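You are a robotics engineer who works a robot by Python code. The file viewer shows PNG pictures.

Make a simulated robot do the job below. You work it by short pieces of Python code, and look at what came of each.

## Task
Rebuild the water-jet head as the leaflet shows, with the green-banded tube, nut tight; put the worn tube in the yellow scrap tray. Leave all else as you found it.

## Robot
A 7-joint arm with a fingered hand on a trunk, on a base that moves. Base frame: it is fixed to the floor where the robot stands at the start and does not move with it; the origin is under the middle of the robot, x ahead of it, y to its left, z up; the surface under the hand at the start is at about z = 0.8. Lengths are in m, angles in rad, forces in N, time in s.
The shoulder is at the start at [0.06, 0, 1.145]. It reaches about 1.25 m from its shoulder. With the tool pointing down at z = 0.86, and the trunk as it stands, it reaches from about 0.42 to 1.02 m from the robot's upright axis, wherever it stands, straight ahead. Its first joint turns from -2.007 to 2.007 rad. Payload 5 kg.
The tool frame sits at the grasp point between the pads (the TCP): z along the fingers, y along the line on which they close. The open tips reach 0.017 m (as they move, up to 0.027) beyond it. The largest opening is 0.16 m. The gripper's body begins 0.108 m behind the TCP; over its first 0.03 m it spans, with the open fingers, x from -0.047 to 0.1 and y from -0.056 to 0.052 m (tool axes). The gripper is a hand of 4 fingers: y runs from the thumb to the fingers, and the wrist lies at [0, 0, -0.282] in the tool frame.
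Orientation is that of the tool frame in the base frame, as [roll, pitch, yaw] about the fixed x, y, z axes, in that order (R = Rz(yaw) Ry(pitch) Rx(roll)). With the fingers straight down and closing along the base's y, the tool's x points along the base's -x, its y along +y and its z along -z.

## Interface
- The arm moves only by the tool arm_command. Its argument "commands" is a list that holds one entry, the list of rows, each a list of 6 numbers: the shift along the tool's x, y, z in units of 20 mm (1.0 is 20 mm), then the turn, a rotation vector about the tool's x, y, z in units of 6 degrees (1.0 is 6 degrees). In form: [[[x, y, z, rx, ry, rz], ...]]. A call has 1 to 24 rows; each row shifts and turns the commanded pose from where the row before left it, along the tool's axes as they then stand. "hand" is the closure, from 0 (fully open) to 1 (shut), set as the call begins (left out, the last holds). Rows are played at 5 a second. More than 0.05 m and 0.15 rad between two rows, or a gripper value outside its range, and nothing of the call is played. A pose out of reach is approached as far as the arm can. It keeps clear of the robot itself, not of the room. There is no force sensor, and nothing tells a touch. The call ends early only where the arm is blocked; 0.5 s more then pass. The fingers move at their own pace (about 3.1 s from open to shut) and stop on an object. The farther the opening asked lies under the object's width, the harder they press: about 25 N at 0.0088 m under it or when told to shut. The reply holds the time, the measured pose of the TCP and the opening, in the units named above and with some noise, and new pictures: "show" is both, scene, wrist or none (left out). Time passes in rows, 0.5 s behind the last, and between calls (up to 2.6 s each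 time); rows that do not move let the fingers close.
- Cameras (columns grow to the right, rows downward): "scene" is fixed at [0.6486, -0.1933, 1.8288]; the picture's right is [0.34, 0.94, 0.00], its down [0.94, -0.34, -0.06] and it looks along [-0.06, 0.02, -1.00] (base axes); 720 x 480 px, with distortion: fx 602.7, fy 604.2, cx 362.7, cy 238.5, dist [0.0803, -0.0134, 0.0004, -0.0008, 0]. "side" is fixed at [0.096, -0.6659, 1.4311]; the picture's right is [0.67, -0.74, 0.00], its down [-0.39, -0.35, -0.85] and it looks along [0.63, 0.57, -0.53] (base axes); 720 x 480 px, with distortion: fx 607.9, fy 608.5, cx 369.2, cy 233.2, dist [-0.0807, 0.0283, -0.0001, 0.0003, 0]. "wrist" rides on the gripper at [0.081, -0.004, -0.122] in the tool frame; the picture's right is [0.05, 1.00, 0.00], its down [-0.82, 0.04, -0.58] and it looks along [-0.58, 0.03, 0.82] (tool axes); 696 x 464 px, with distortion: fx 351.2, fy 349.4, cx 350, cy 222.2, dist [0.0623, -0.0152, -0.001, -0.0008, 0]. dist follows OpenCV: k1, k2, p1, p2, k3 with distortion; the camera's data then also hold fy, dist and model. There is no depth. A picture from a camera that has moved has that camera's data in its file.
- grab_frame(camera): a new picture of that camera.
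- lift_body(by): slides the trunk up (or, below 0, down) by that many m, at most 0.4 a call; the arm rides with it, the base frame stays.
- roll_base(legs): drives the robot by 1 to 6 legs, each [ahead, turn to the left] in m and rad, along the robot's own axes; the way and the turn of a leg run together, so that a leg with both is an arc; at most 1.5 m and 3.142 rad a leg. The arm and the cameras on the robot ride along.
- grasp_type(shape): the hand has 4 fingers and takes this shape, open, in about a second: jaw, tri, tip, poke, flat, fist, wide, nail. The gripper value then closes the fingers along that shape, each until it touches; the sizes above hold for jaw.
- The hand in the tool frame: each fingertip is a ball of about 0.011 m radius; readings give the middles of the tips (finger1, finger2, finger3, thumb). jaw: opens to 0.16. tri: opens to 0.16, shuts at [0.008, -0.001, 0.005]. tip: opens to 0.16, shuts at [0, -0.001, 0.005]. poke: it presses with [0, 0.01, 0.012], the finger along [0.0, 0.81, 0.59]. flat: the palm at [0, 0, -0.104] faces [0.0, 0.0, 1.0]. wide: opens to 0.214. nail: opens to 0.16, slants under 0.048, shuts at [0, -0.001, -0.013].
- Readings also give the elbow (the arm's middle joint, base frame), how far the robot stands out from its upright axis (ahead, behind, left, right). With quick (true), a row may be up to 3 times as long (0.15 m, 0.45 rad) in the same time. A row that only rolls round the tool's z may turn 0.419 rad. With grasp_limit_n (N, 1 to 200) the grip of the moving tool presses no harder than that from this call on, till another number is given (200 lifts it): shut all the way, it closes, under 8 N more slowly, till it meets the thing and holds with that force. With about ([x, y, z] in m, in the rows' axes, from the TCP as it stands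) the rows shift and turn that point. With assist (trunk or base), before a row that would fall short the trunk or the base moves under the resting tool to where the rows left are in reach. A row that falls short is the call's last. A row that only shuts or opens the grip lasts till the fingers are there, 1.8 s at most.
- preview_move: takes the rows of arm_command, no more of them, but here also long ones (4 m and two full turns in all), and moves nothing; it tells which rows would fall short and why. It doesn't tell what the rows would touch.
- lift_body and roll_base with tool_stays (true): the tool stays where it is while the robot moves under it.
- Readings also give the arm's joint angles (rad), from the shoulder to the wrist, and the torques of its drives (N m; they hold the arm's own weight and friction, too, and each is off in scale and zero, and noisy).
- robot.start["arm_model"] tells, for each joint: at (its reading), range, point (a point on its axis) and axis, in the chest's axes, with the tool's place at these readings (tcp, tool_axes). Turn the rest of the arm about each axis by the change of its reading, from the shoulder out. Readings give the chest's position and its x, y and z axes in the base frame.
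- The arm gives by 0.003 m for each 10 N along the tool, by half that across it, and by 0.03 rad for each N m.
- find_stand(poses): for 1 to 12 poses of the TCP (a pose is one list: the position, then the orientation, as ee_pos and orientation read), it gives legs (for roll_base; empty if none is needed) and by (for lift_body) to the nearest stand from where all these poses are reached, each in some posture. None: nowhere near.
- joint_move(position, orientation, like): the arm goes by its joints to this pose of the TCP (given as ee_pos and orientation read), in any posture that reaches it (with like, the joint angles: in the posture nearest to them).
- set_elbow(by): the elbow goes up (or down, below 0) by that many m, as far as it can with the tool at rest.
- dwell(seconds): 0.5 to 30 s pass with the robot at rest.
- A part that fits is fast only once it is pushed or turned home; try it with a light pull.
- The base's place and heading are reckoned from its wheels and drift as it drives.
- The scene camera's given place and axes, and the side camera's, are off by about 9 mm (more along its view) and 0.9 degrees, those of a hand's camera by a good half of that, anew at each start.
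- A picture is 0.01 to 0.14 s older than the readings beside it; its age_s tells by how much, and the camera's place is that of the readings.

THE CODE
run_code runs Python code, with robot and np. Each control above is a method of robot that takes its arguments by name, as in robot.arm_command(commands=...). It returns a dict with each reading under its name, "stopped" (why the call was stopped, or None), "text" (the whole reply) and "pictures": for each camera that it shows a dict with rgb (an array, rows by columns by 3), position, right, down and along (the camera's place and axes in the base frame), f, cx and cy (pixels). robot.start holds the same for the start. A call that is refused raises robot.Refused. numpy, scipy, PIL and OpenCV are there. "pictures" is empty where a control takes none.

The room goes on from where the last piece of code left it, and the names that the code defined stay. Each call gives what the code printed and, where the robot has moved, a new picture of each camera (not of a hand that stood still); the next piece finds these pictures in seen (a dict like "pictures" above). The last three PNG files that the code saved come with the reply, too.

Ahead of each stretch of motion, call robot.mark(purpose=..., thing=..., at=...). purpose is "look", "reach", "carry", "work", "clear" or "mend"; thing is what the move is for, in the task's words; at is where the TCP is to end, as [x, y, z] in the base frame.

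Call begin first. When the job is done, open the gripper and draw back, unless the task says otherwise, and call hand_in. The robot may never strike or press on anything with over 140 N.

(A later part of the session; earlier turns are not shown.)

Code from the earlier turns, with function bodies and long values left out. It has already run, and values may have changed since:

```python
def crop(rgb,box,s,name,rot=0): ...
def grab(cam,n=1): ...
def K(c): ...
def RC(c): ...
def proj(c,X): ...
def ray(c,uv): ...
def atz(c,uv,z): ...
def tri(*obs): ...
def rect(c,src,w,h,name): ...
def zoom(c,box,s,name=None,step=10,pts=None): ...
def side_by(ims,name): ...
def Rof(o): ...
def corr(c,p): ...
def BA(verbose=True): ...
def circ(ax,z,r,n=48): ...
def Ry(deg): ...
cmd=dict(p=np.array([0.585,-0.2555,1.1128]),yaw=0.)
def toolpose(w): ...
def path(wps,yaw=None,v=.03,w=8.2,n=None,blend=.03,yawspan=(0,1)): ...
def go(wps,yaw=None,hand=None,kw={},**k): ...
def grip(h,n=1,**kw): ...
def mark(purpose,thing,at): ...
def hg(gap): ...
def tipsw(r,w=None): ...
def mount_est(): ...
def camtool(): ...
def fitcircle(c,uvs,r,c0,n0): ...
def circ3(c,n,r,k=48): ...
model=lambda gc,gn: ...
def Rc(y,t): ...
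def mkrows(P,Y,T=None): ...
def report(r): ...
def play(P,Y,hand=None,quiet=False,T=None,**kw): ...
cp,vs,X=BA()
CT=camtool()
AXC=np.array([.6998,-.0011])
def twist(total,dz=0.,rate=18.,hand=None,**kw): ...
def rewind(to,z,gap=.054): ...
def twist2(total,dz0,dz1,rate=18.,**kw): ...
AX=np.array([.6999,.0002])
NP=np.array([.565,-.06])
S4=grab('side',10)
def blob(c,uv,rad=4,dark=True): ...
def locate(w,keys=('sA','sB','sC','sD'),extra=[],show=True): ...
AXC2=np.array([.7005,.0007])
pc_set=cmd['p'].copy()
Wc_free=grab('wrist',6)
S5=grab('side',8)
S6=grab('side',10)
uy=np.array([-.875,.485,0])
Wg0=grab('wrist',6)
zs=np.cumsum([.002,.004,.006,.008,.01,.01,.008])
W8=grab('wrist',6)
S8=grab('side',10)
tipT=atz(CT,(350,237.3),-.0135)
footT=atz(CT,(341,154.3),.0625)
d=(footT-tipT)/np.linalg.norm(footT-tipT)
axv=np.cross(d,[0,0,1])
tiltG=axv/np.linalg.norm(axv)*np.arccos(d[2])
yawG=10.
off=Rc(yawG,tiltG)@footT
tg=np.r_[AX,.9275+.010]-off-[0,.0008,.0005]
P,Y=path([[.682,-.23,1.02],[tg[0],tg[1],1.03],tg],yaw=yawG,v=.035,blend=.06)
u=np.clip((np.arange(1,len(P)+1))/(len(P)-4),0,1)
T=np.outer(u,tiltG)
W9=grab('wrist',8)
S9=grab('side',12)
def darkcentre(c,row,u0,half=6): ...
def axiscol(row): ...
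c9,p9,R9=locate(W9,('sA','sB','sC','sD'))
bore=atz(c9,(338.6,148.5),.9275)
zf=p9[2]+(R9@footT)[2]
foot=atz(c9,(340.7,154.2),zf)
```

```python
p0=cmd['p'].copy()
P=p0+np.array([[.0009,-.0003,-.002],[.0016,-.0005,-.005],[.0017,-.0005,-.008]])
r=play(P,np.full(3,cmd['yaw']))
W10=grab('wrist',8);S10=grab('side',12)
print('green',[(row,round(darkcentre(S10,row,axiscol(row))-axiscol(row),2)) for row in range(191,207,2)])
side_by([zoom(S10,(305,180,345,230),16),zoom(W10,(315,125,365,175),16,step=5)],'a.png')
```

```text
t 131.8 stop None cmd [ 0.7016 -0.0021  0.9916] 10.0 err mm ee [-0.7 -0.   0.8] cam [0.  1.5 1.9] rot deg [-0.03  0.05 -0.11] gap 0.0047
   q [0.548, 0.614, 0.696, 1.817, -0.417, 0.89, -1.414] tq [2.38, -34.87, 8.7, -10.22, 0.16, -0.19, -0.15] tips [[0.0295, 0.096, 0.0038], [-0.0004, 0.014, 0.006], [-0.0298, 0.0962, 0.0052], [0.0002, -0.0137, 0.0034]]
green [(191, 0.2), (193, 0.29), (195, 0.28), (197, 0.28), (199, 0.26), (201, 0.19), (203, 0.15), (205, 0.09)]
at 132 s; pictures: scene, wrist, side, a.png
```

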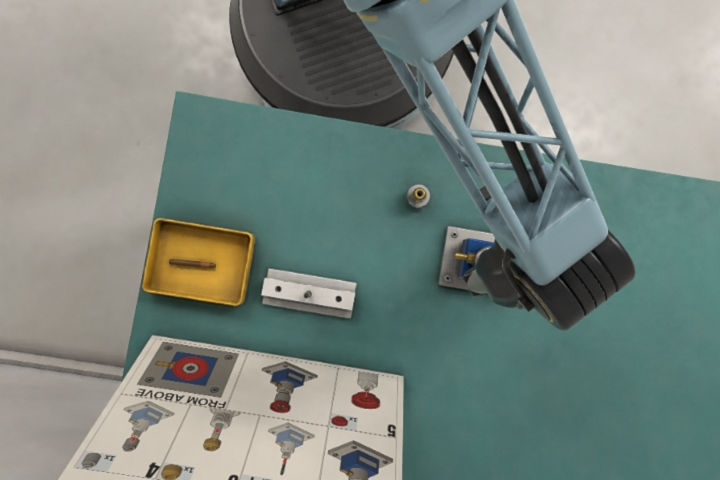

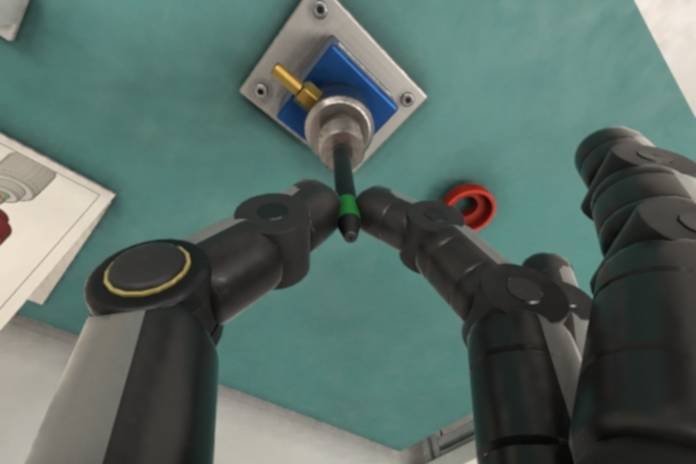

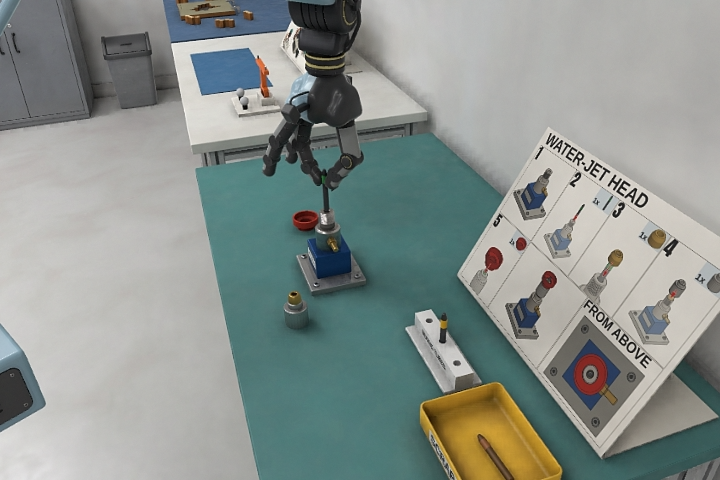

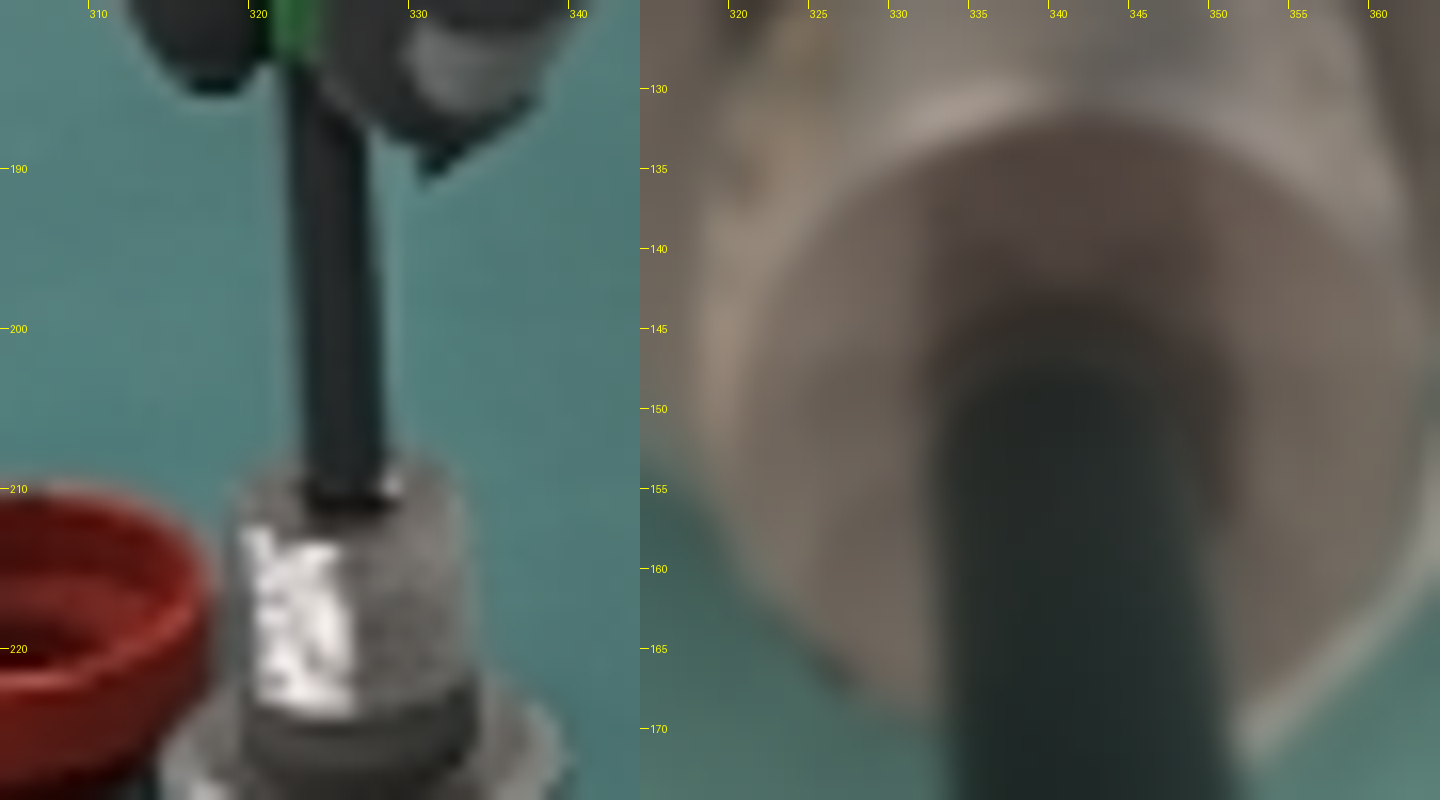

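```python
mark('work','green-banded tube',[.70,-.001,.958])
p0=cmd['p'].copy()
P=p0+np.array([[.0001,.0007,-.001],[.0001,.0007,-.0025],[.0001,.0007,-.004],[.0001,.0007,-.006],[.0001,.0007,-.009]])
r=play(P,np.full(len(P),cmd['yaw']))
w=grab('wrist',8);s=grab('side',12)
print('green',[(row,round(darkcentre(s,row,axiscol(row))-axiscol(row),2)) for row in range(197,207,2)])
side_by([zoom(s,(305,170,345,230),13),zoom(w,(305,125,375,250),7,step=5,pts=[(350,237.3)])],'a.png')
```

```text
t 133.1 stop None cmd [ 0.7017 -0.0014  0.9826] 10.0 err mm ee [-1.6  1.1  1.4] cam [-0.8  0.2 -0.5] rot deg [-0.06  0.09 -0.02] gap 0.0047
   q [0.541, 0.627, 0.688, 1.82, -0.426, 0.874, -1.407] tq [3.03, -36.41, 8.27, -9.28, 0.12, -0.21, -0.09] tips [[0.0295, 0.096, 0.0038], [-0.0004, 0.014, 0.006], [-0.0298, 0.0962, 0.0052], [0.0002, -0.0137, 0.0034]]
green [(197, 0.43), (199, 0.38), (201, 0.31), (203, 0.39), (205, 0.38)]
at 133 s; pictures: scene, wrist, side, a.png
```

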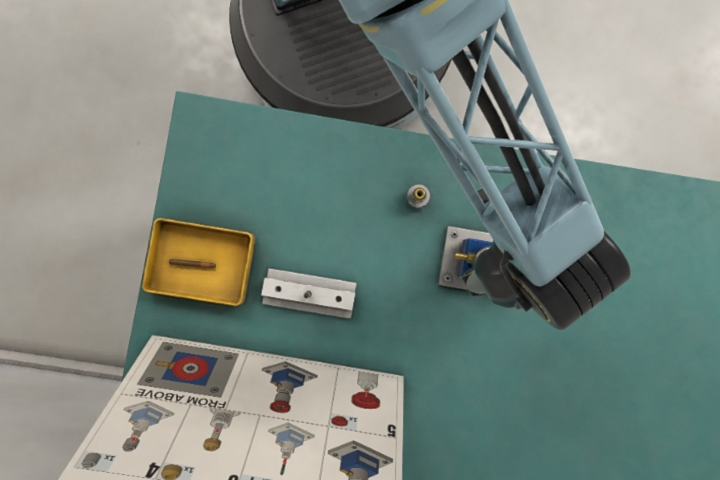

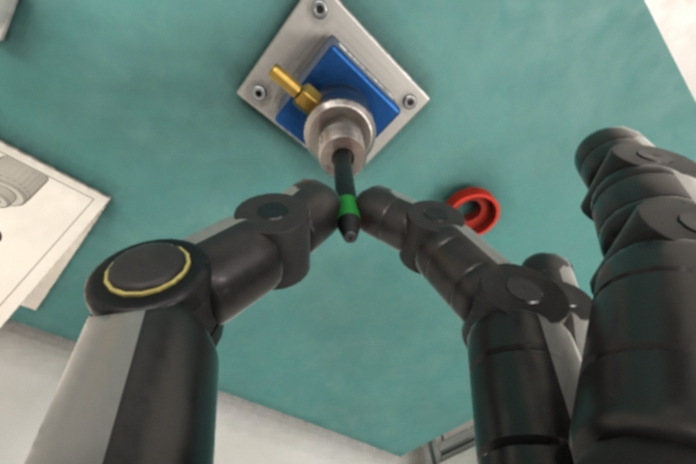

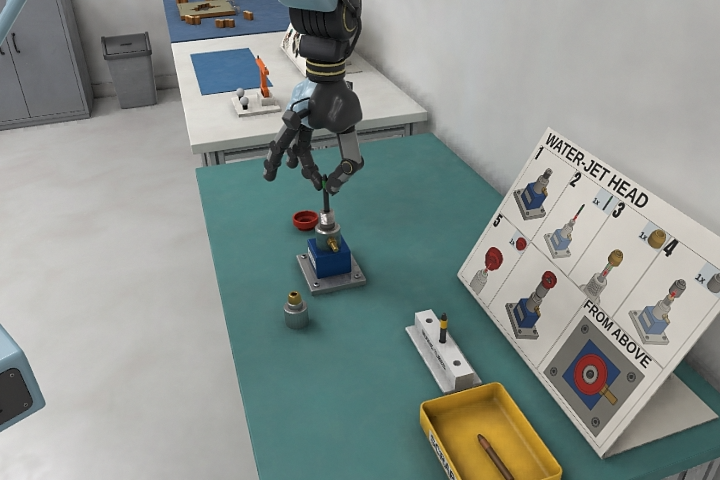

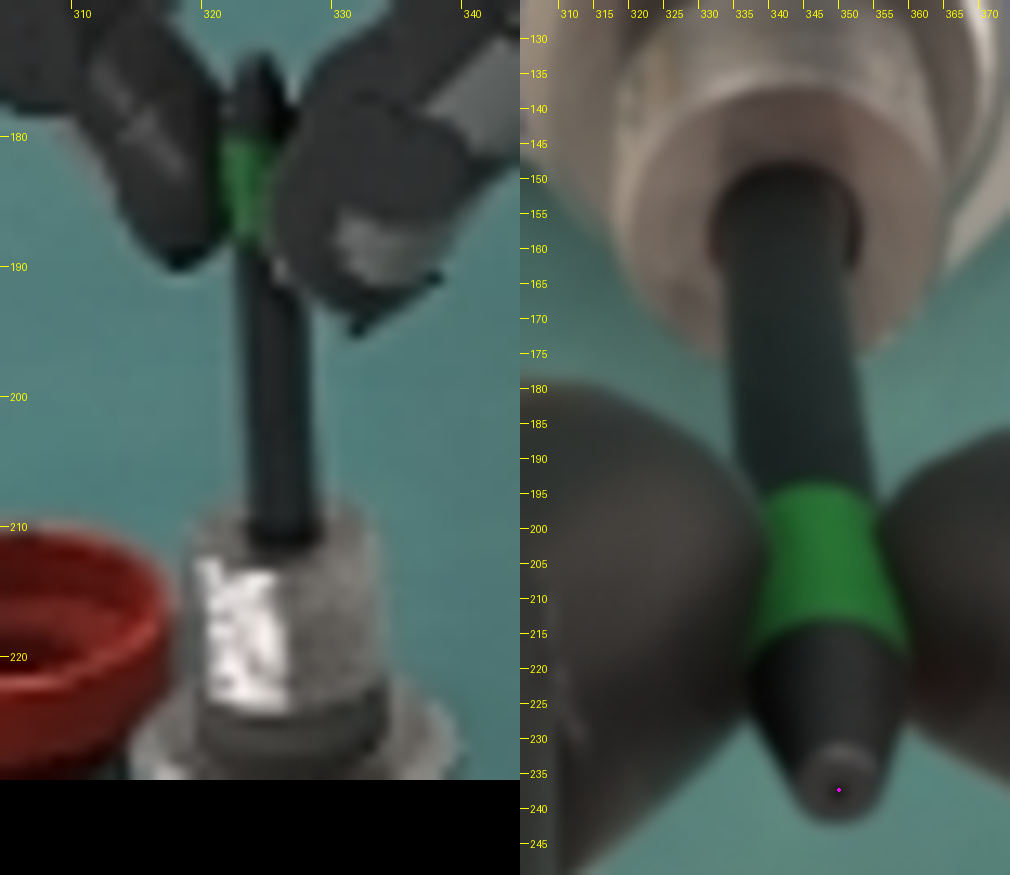

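```python
p0=cmd['p'].copy()
zs=np.cumsum([.003,.005,.005,.004,.003,.002,.002])
P=p0+[-.0004,.0004,0]-np.outer(zs,[0,0,1])
r=play(P,np.full(len(P),cmd['yaw']))
w=grab('wrist',8);s=grab('side',12)
side_by([zoom(S5,(305,175,345,230),12),zoom(s,(305,175,345,230),12),zoom(w,(305,125,375,250),6,step=5,pts=[(350,237.3)])],'a.png')
```

```text
t 134.9 stop None cmd [ 0.7013 -0.001   0.9586] 10.0 err mm ee [-0.5  0.1  0.4] cam [-0.3  0.6  1.5] rot deg [-0.13  0.04 -0.02] gap 0.0036
   q [0.524, 0.653, 0.667, 1.834, -0.449, 0.836, -1.391] tq [2.54, -35.95, 7.8, -8.45, 0.24, -0.05, -0.13] tips [[0.0299, 0.0955, 0.0043], [-0.0004, 0.014, 0.006], [-0.0305, 0.0955, 0.0049], [0.0002, -0.0137, 0.0034]]
at 135 s; pictures: scene, wrist, side, a.png
```

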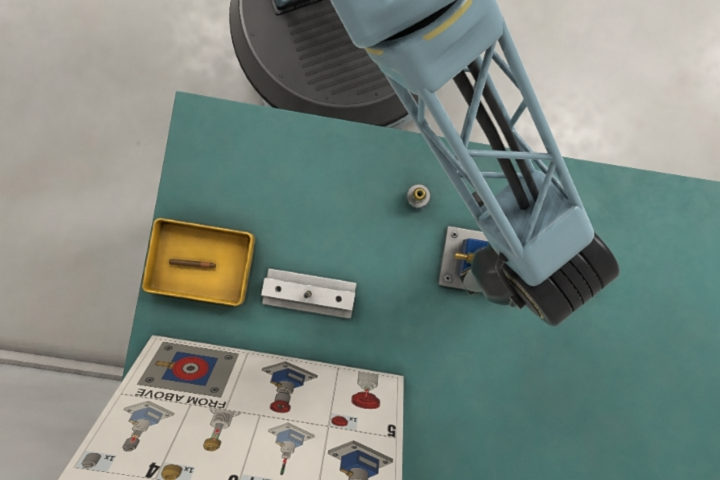

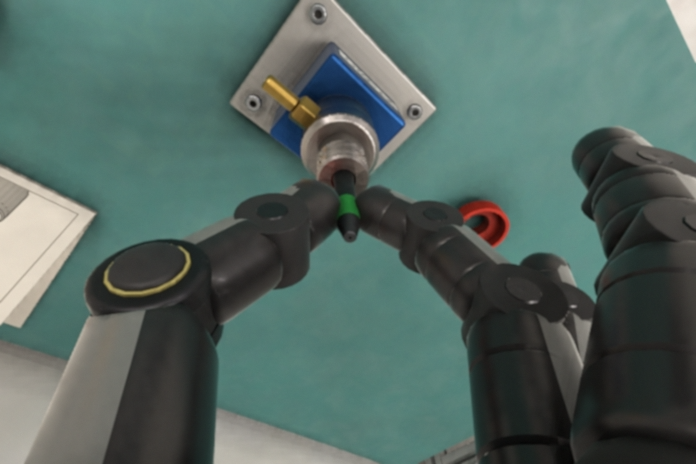

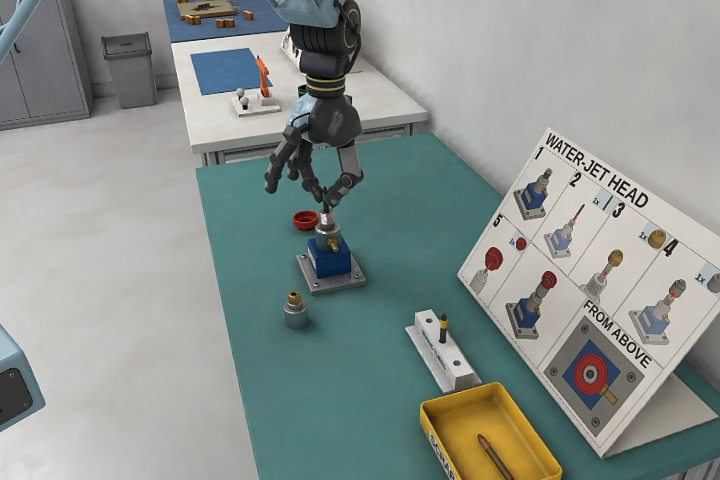

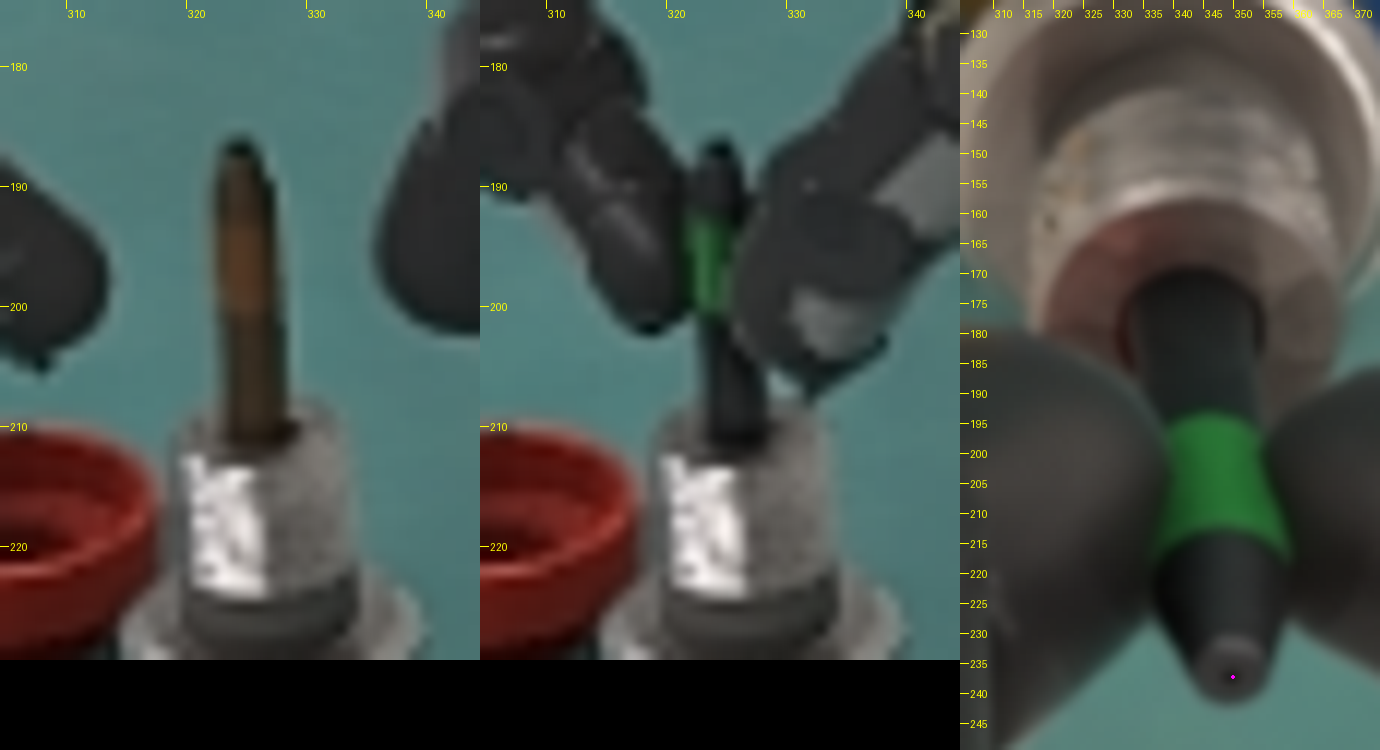

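```python
s0=s
P=cmd['p']-np.outer([.001,.002,.0025],[0,0,1])
r=play(P,np.full(len(P),cmd['yaw']))
w=grab('wrist',8);s=grab('side',12)
side_by([zoom(s0,(305,175,345,230),12),zoom(s,(305,175,345,230),12),zoom(w,(305,125,375,250),6,step=5,pts=[(350,237.3)])],'a.png')
```

```text
t 135.6 stop None cmd [ 0.7013 -0.001   0.9561] 10.0 err mm ee [-0.3  0.1  2.6] cam [-0.2  0.6  3.5] rot deg [-0.13  0.02 -0.02] gap 0.0039
   q [0.524, 0.654, 0.667, 1.834, -0.449, 0.834, -1.391] tq [2.49, -32.7, 7.91, -7.39, 0.1, -0.31, -0.05] tips [[0.0299, 0.0955, 0.0043], [-0.0004, 0.014, 0.006], [-0.0305, 0.0955, 0.0049], [0.0002, -0.0137, 0.0034]]
at 136 s; pictures: scene, wrist, side, a.png
```

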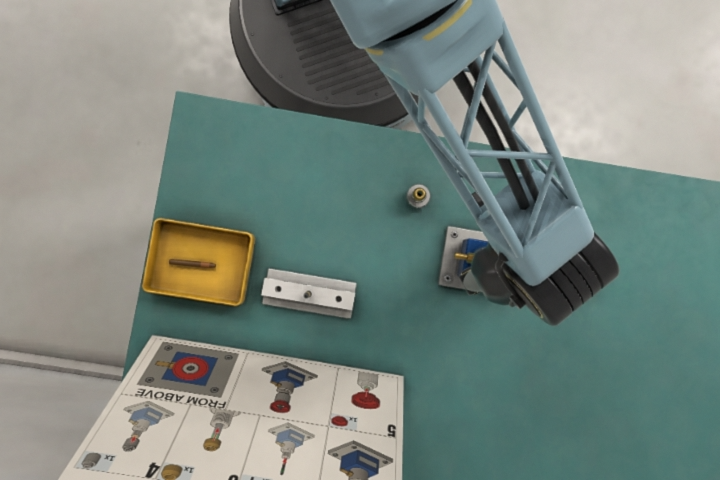

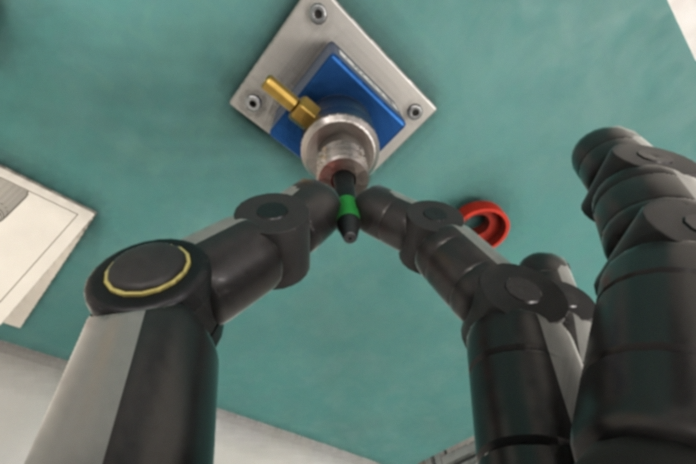

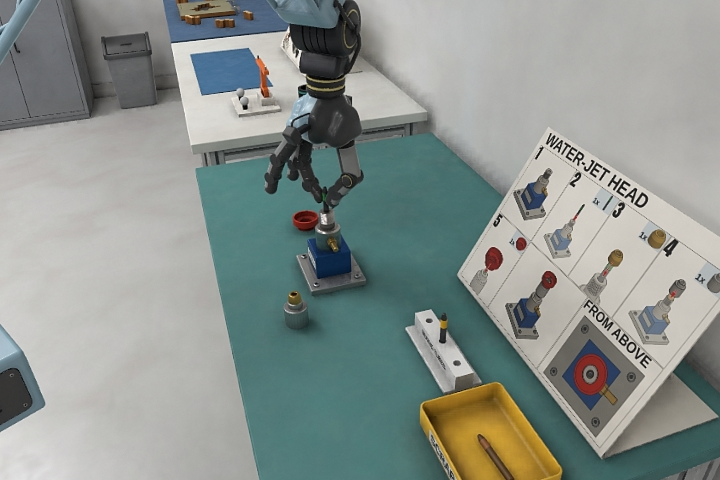

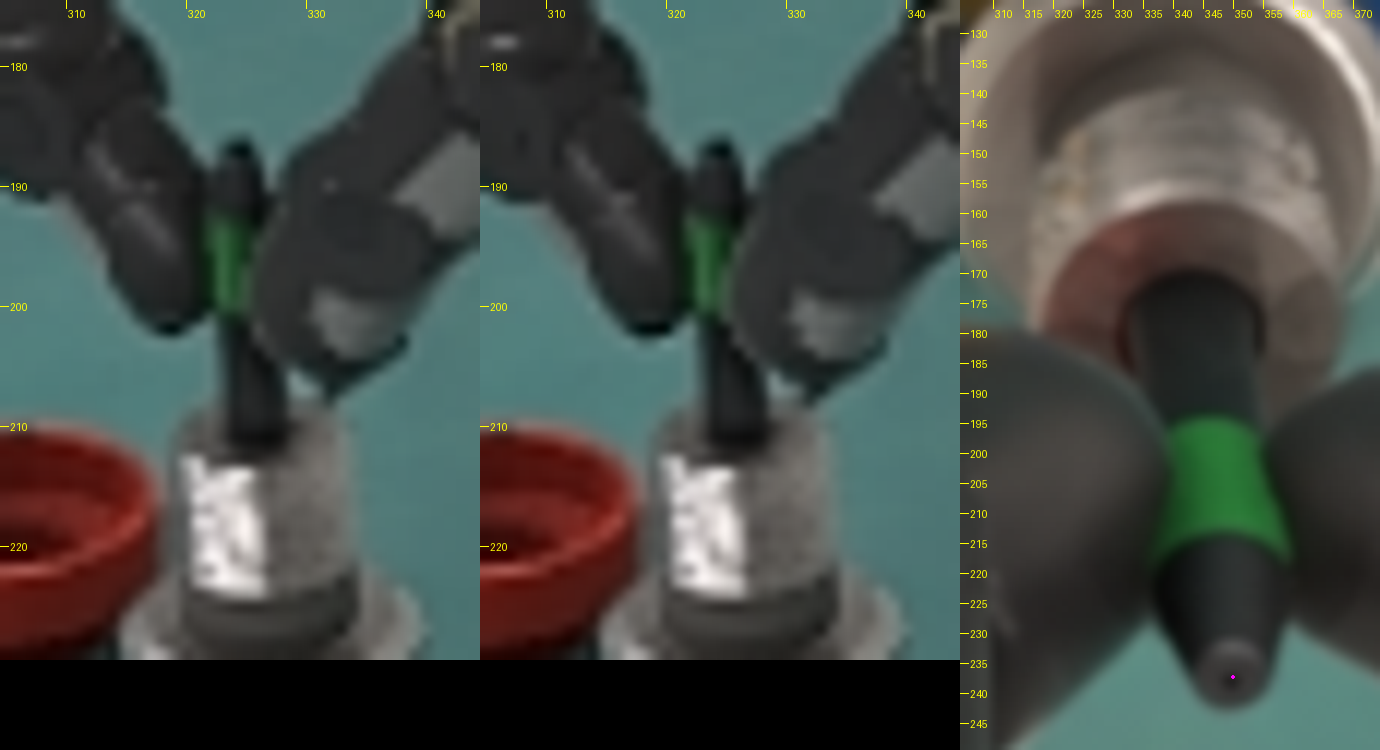

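```python
mark('clear','green-banded tube',[.70,0,1.0])
r=grip(hg(.036),quiet=True)
mark('reach','brass collet',pc_set)
P,Y=path([[*cmd['p'][:2],1.022],[*NP,1.0],pc_set],yaw=45,v=.035,blend=.06,yawspan=(.12,.8))
u=np.clip((np.arange(1,len(P)+1)-2)/(len(P)-6),0,1);T=np.outer(1-u,cmd['tilt'])
print(P.round(3)[:6])
r=play(P,Y,T=T)
w=grab('wrist',6);s=grab('side',10);u=proj(vs['S'],cmd['p'])
side_by([zoom(s,(u[0]-30,u[1]-20,u[0]+30,u[1]+50),9),zoom(Wc_free,(290,120,400,280),4),zoom(w,(290,120,400,280),4)],'a.png')
```

```text
[[ 0.701 -0.001  0.967]
 [ 0.701 -0.001  0.988]
 [ 0.685 -0.008  1.012]
 [ 0.656 -0.02   1.014]
 [ 0.627 -0.033  1.01 ]
 [ 0.598 -0.046  1.002]]
t 140.3 stop None cmd [ 0.565  -0.06    0.8565] 45.0 err mm ee [-0.8 -0.2  0.7] cam [-0.   0.6  0.6] rot deg [ 0.07 -0.06  0.01] gap 0.0344
   q [0.648, 0.642, 0.625, 2.215, -0.787, 0.517, -1.763] tq [2.72, -31.94, 7.37, -3.96, 0.03, -0.24, -0.15] tips [[0.0303, 0.1215, -0.0129], [-0.0003, 0.0295, 0.0069], [-0.0304, 0.1253, -0.0149], [0.0004, -0.0303, 0.0036]]
at 140 s; pictures: scene, wrist, side, a.png
```

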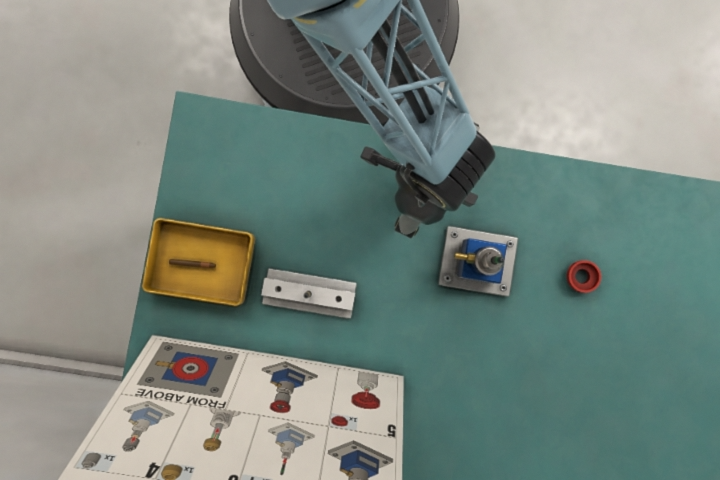

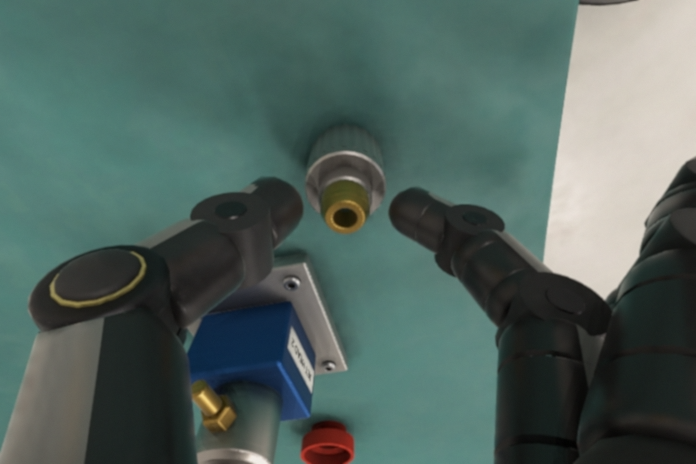

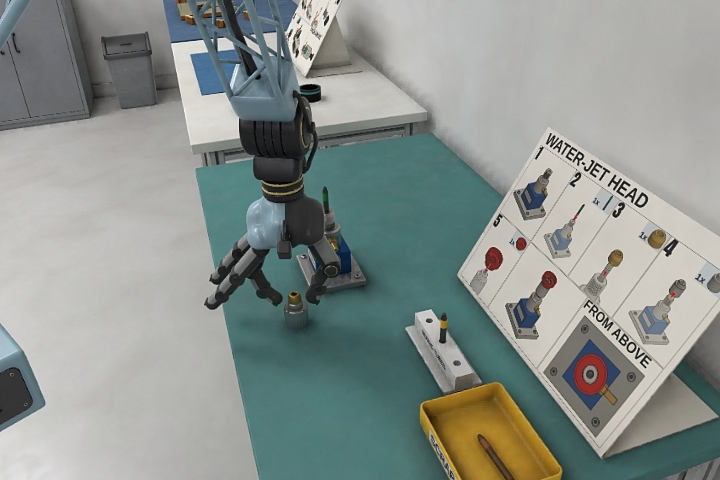

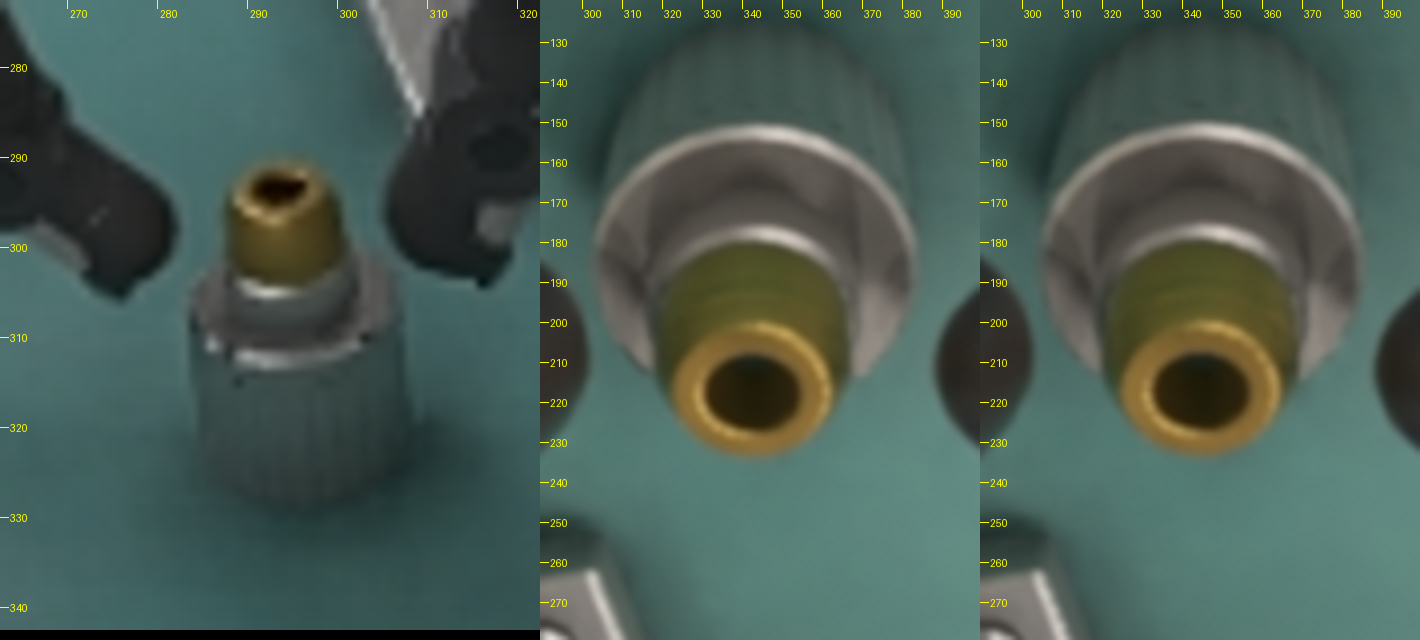

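```python
r=grip(1.0,n=4,grasp_limit_n=6)
w0=grab('wrist',6)
mark('carry','brass collet',[*AXC2,.941])
r=play(cmd['p']+np.outer(np.cumsum([.002,.004,.006]),[0,0,1]),np.full(3,45.))
w=grab('wrist',6);s=grab('side',10);u=proj(vs['S'],cmd['p'])
side_by([zoom(s,(u[0]-30,u[1]-20,u[0]+30,u[1]+50),9),zoom(w0,(290,120,400,280),4),zoom(w,(290,120,400,280),4)],'a.png')
```

```text
t 142.2 stop None cmd [ 0.565  -0.06    0.8565] 45.0 err mm ee [-0.9 -0.3  0.9] cam [-0.1  0.5  0.9] rot deg [ 0.01 -0.14  0.01] gap 0.0162
   q [0.646, 0.641, 0.623, 2.215, -0.789, 0.515, -1.761] tq [2.51, -31.89, 7.54, -4.36, 0.06, -0.05, -0.16] tips [[0.0298, 0.1085, -0.0013], [-0.0003, 0.0183, 0.0062], [-0.0299, 0.1056, -0.0009], [0.0005, -0.0194, 0.0038]]
t 143.3 stop None cmd [ 0.565  -0.06    0.8685] 45.0 err mm ee [-1.3  1.  -0.6] cam [-0.5  0.8  0.1] rot deg [-0.02 -0.17 -0.01] gap 0.0162
   q [0.667, 0.623, 0.648, 2.217, -0.764, 0.532, -1.78] tq [2.33, -30.47, 7.28, -5.06, 0.05, 0.02, -0.18] tips [[0.0301, 0.0951, 0.0042], [-0.0003, 0.0183, 0.0062], [-0.0298, 0.0937, 0.0048], [0.0005, -0.0194, 0.0038]]
at 143 s; pictures: scene, wrist, side, a.png
```

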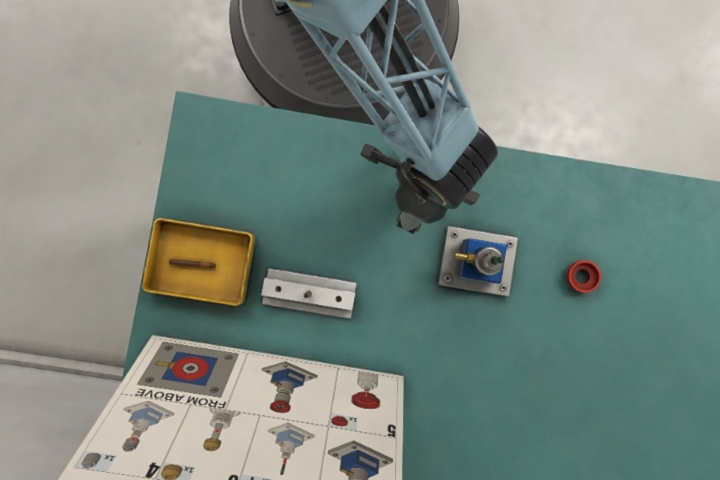

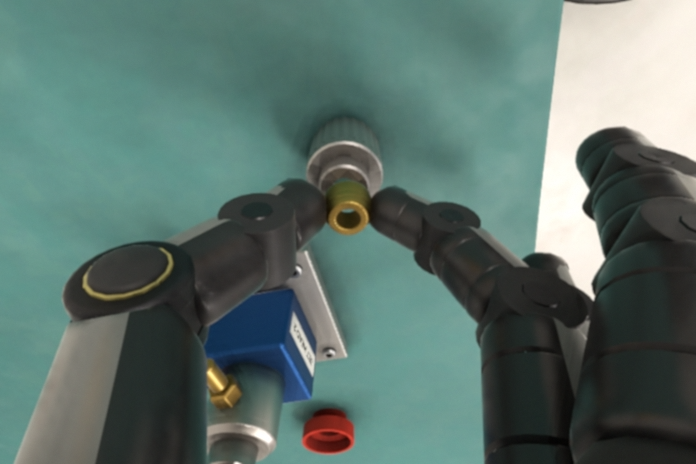

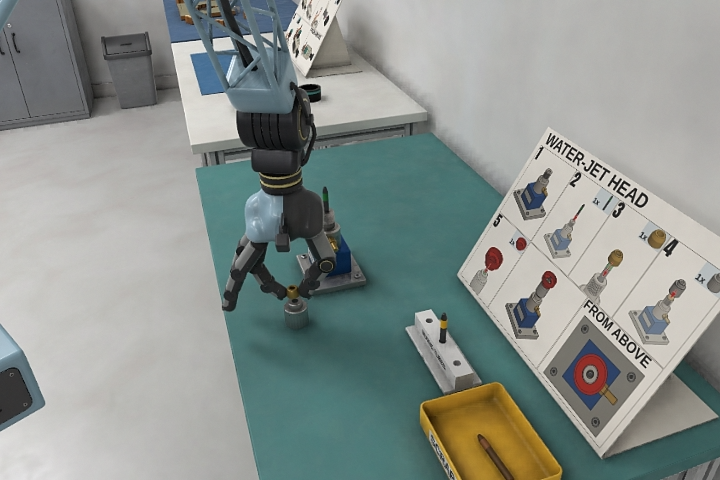

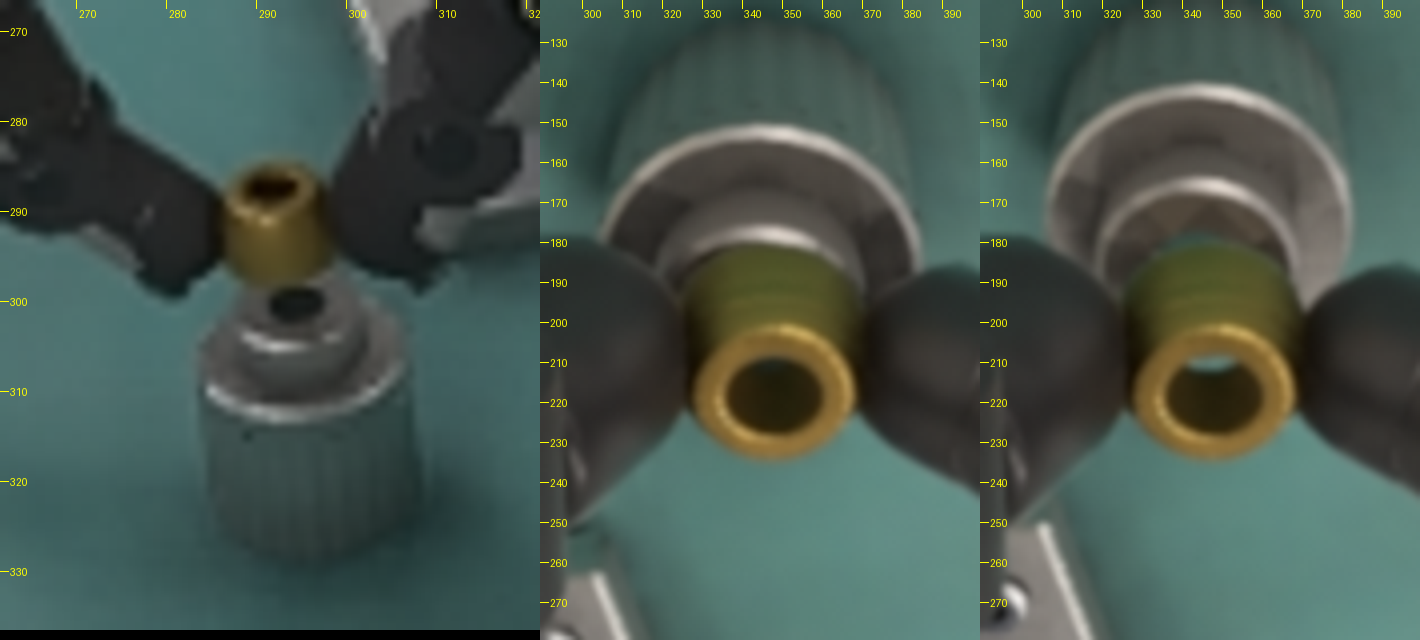

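```python
colT=atz(CT,(348.1,218.3),-.0012);print('collet top in tool',colT)
tg=np.array([.7012,-.0009,.992])
P,Y=path([[*NP,1.0],[tg[0],tg[1],1.025],tg],v=.03,blend=.06);print(P.round(3)[-6:])
r=play(P,Y)
w=grab('wrist',8);s=grab('side',12)
c_,p_,R_=locate(w,('sA','sB','sC'));print('axis in tool',R_.T@(np.r_[AX,.974]-p_))
side_by([zoom(s,(305,165,345,220),13),zoom(w,(310,150,385,245),8,step=5,pts=proj(CT,[[colT[0],colT[1],p_[2]-z] for z in (.974,.9275)]))],'a.png')
```

```text
collet top in tool [ 0.00017232  0.00103639 -0.0012    ]
[[ 0.617 -0.037  1.009]
 [ 0.643 -0.026  1.014]
 [ 0.669 -0.015  1.018]
 [ 0.694 -0.004  1.017]
 [ 0.701 -0.001  1.001]
 [ 0.701 -0.001  0.992]]
t 146.1 stop None cmd [ 0.7012 -0.0009  0.992 ] 45.0 err mm ee [-1.1  2.   0.4] cam [-1.5  1.1 -0.3] rot deg [ 0.01 -0.09  0.01] gap 0.0162
   q [0.602, 0.646, 0.812, 1.836, -0.583, 0.915, -1.874] tq [3.37, -34.73, 9.99, -9.32, -0.07, -0.17, -0.08] tips [[0.0304, 0.0945, 0.0043], [-0.0003, 0.0183, 0.0062], [-0.0298, 0.0937, 0.0048], [0.0005, -0.0194, 0.0038]]
tool [ 0.6998 -0.0001  0.9916] minus cmd [-1.4  0.8 -0.4] res [array([-0.1, -0.2]), array([0.1, 0.2]), array([-0.,  0.])]
axis in tool [-0.00027768  0.00014332  0.0175745 ]
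at 146 s; pictures: scene, wrist, side, a.png
```

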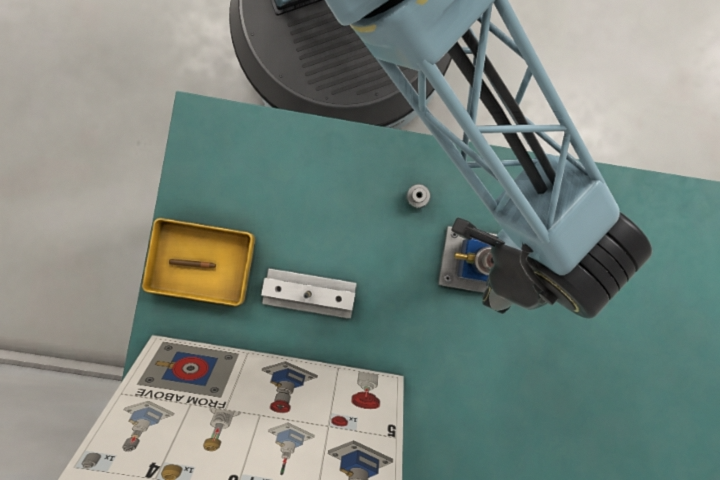

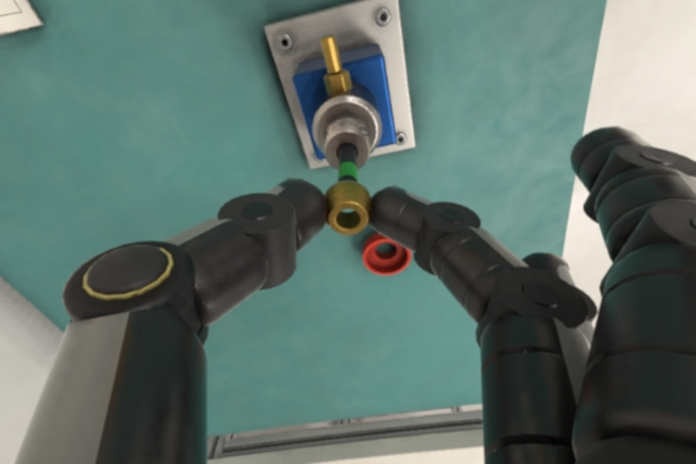

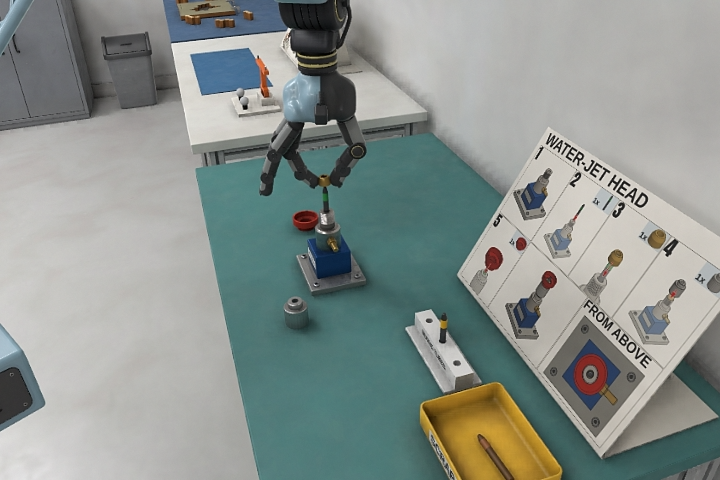

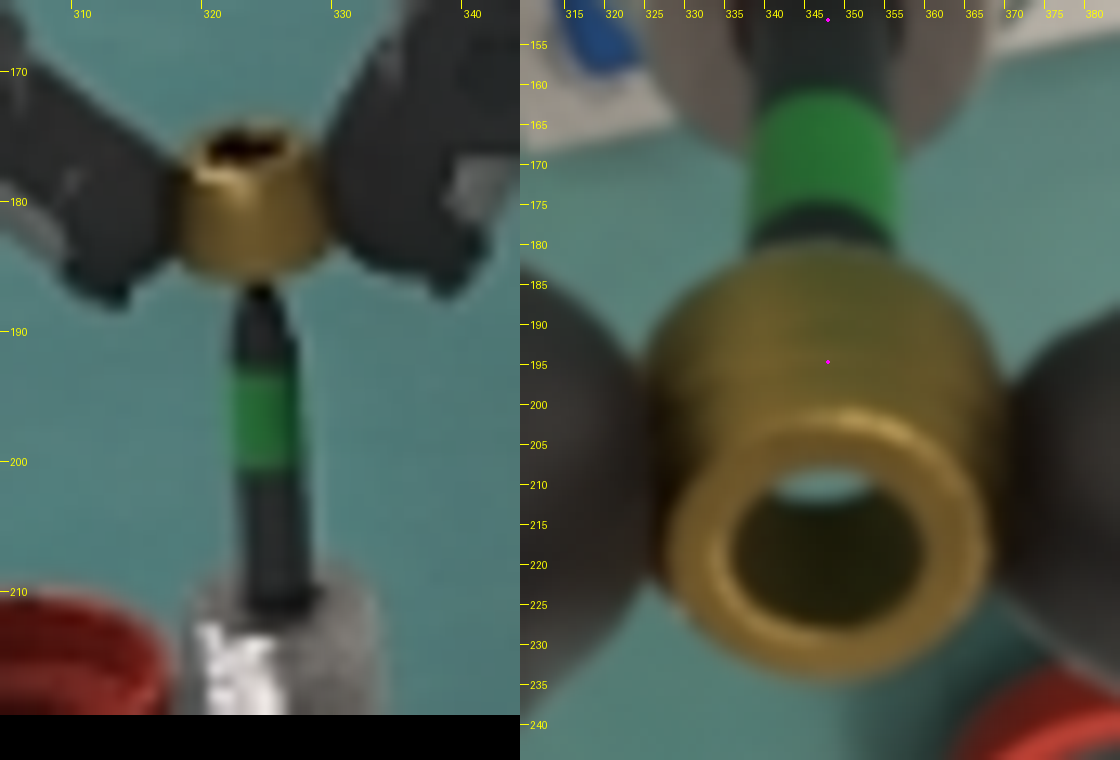

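```python
mark('work','brass collet',[.7018,-.001,.939])
p0=cmd['p'].copy()
zs=np.cumsum([.002,.003,.004,.004,.004,.004,.005,.004])
r=play(p0+[.0005,-.0001,0]-np.outer(zs,[0,0,1]),np.full(len(zs),45.))
w=grab('wrist',8);s=grab('side',12)
side_by([zoom(s,(305,175,345,230),13),zoom(w,(310,150,385,260),7,step=5,pts=[(348.1,218.3)])],'a.png')
```

```text
t 148.0 stop None cmd [ 0.7017 -0.001   0.962 ] 45.0 err mm ee [-0.7  0.8  0.8] cam [-0.8  0.4  0.8] rot deg [ 0.02 -0.04 -0.07] gap 0.0162
   q [0.579, 0.681, 0.778, 1.848, -0.616, 0.869, -1.852] tq [3.47, -36.3, 10.3, -7.91, 0.0, -0.22, -0.18] tips [[0.0304, 0.0945, 0.0043], [-0.0003, 0.0183, 0.0062], [-0.0298, 0.0937, 0.0048], [0.0005, -0.0194, 0.0038]]
at 148 s; pictures: scene, wrist, side, a.png
```

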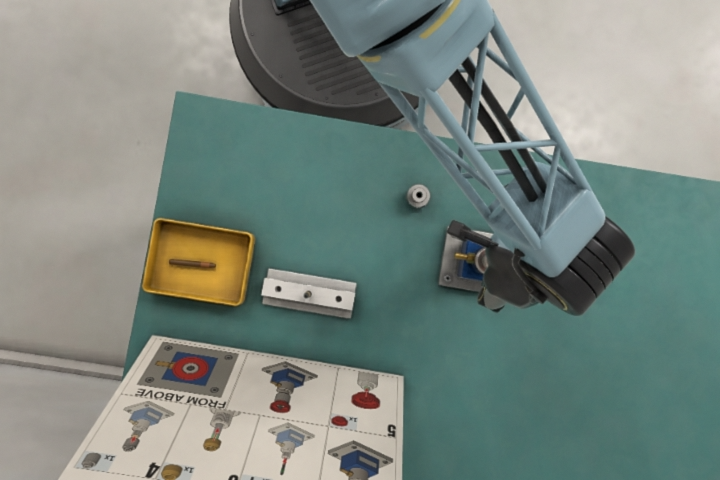

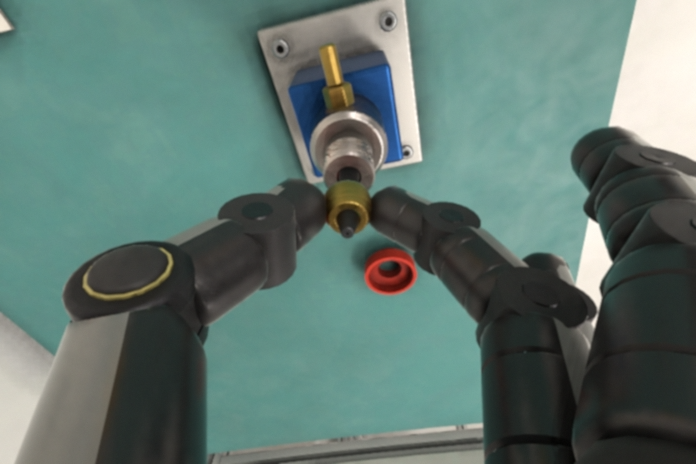

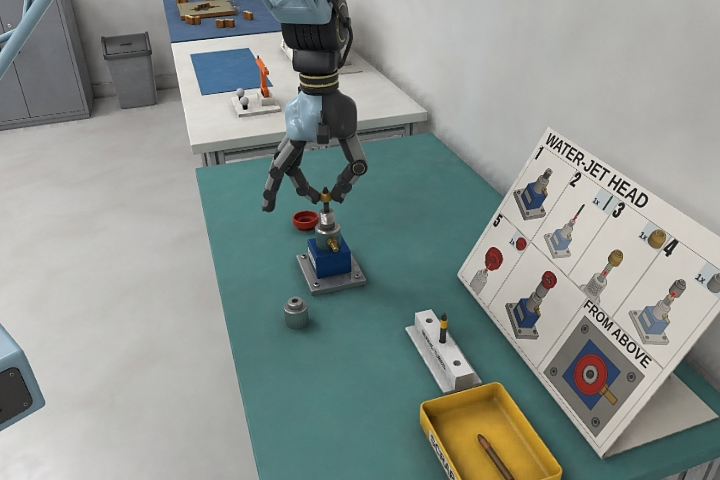

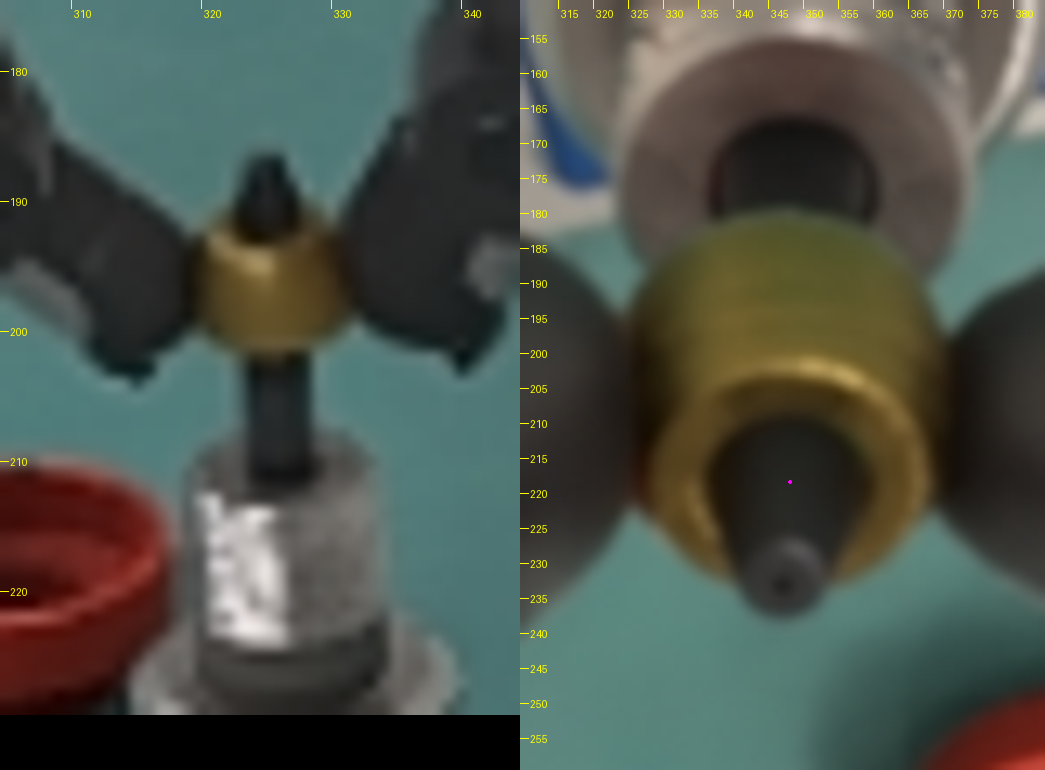

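```python
p0=cmd['p'].copy()
zs=np.cumsum([.004,.006,.006,.004,.002,.0017])
r=play(p0+[-.0002,0,0]-np.outer(zs,[0,0,1]),np.full(len(zs),45.))
w0=grab('wrist',8)
mark('clear','brass collet',[.70,0,1.0])
r=grip(hg(.05))
w=grab('wrist',8);s=grab('side',12)
side_by([zoom(S4,(305,175,345,230),10),zoom(s,(305,175,345,230),10),zoom(w0,(310,150,385,290),4,step=10,pts=[(348.1,218.3)]),zoom(w,(310,150,385,290),4,step=10,pts=[(348.1,218.3)])],'a.png')
```

```text
t 149.4 stop None cmd [ 0.7015 -0.001   0.9383] 45.0 err mm ee [-0.2  1.3  1.6] cam [-0.4  2.6  1.4] rot deg [ 0.01 -0.12 -0.03] gap 0.017
   q [0.56, 0.709, 0.752, 1.857, -0.642, 0.834, -1.833] tq [2.53, -35.12, 9.39, -7.29, 0.0, -0.37, -0.13] tips [[0.0304, 0.0945, 0.0043], [-0.0003, 0.0183, 0.0062], [-0.0298, 0.0937, 0.0048], [0.0005, -0.0194, 0.0038]]
t 151.1 stop None cmd [ 0.7015 -0.001   0.9383] 45.0 err mm ee [-0.3  1.   1.2] cam [-0.5  2.2  0.9] rot deg [ 0.03 -0.11 -0.09] gap 0.0496
   q [0.56, 0.709, 0.752, 1.857, -0.642, 0.834, -1.833] tq [2.6, -36.32, 10.24, -7.98, 0.05, -0.18, -0.15] tips [[0.03, 0.1253, -0.0149], [0.0007, 0.0353, 0.0059], [-0.0303, 0.1232, -0.0143], [0.0007, -0.0382, 0.0036]]
at 151 s; pictures: scene, wrist, side, a.png
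```

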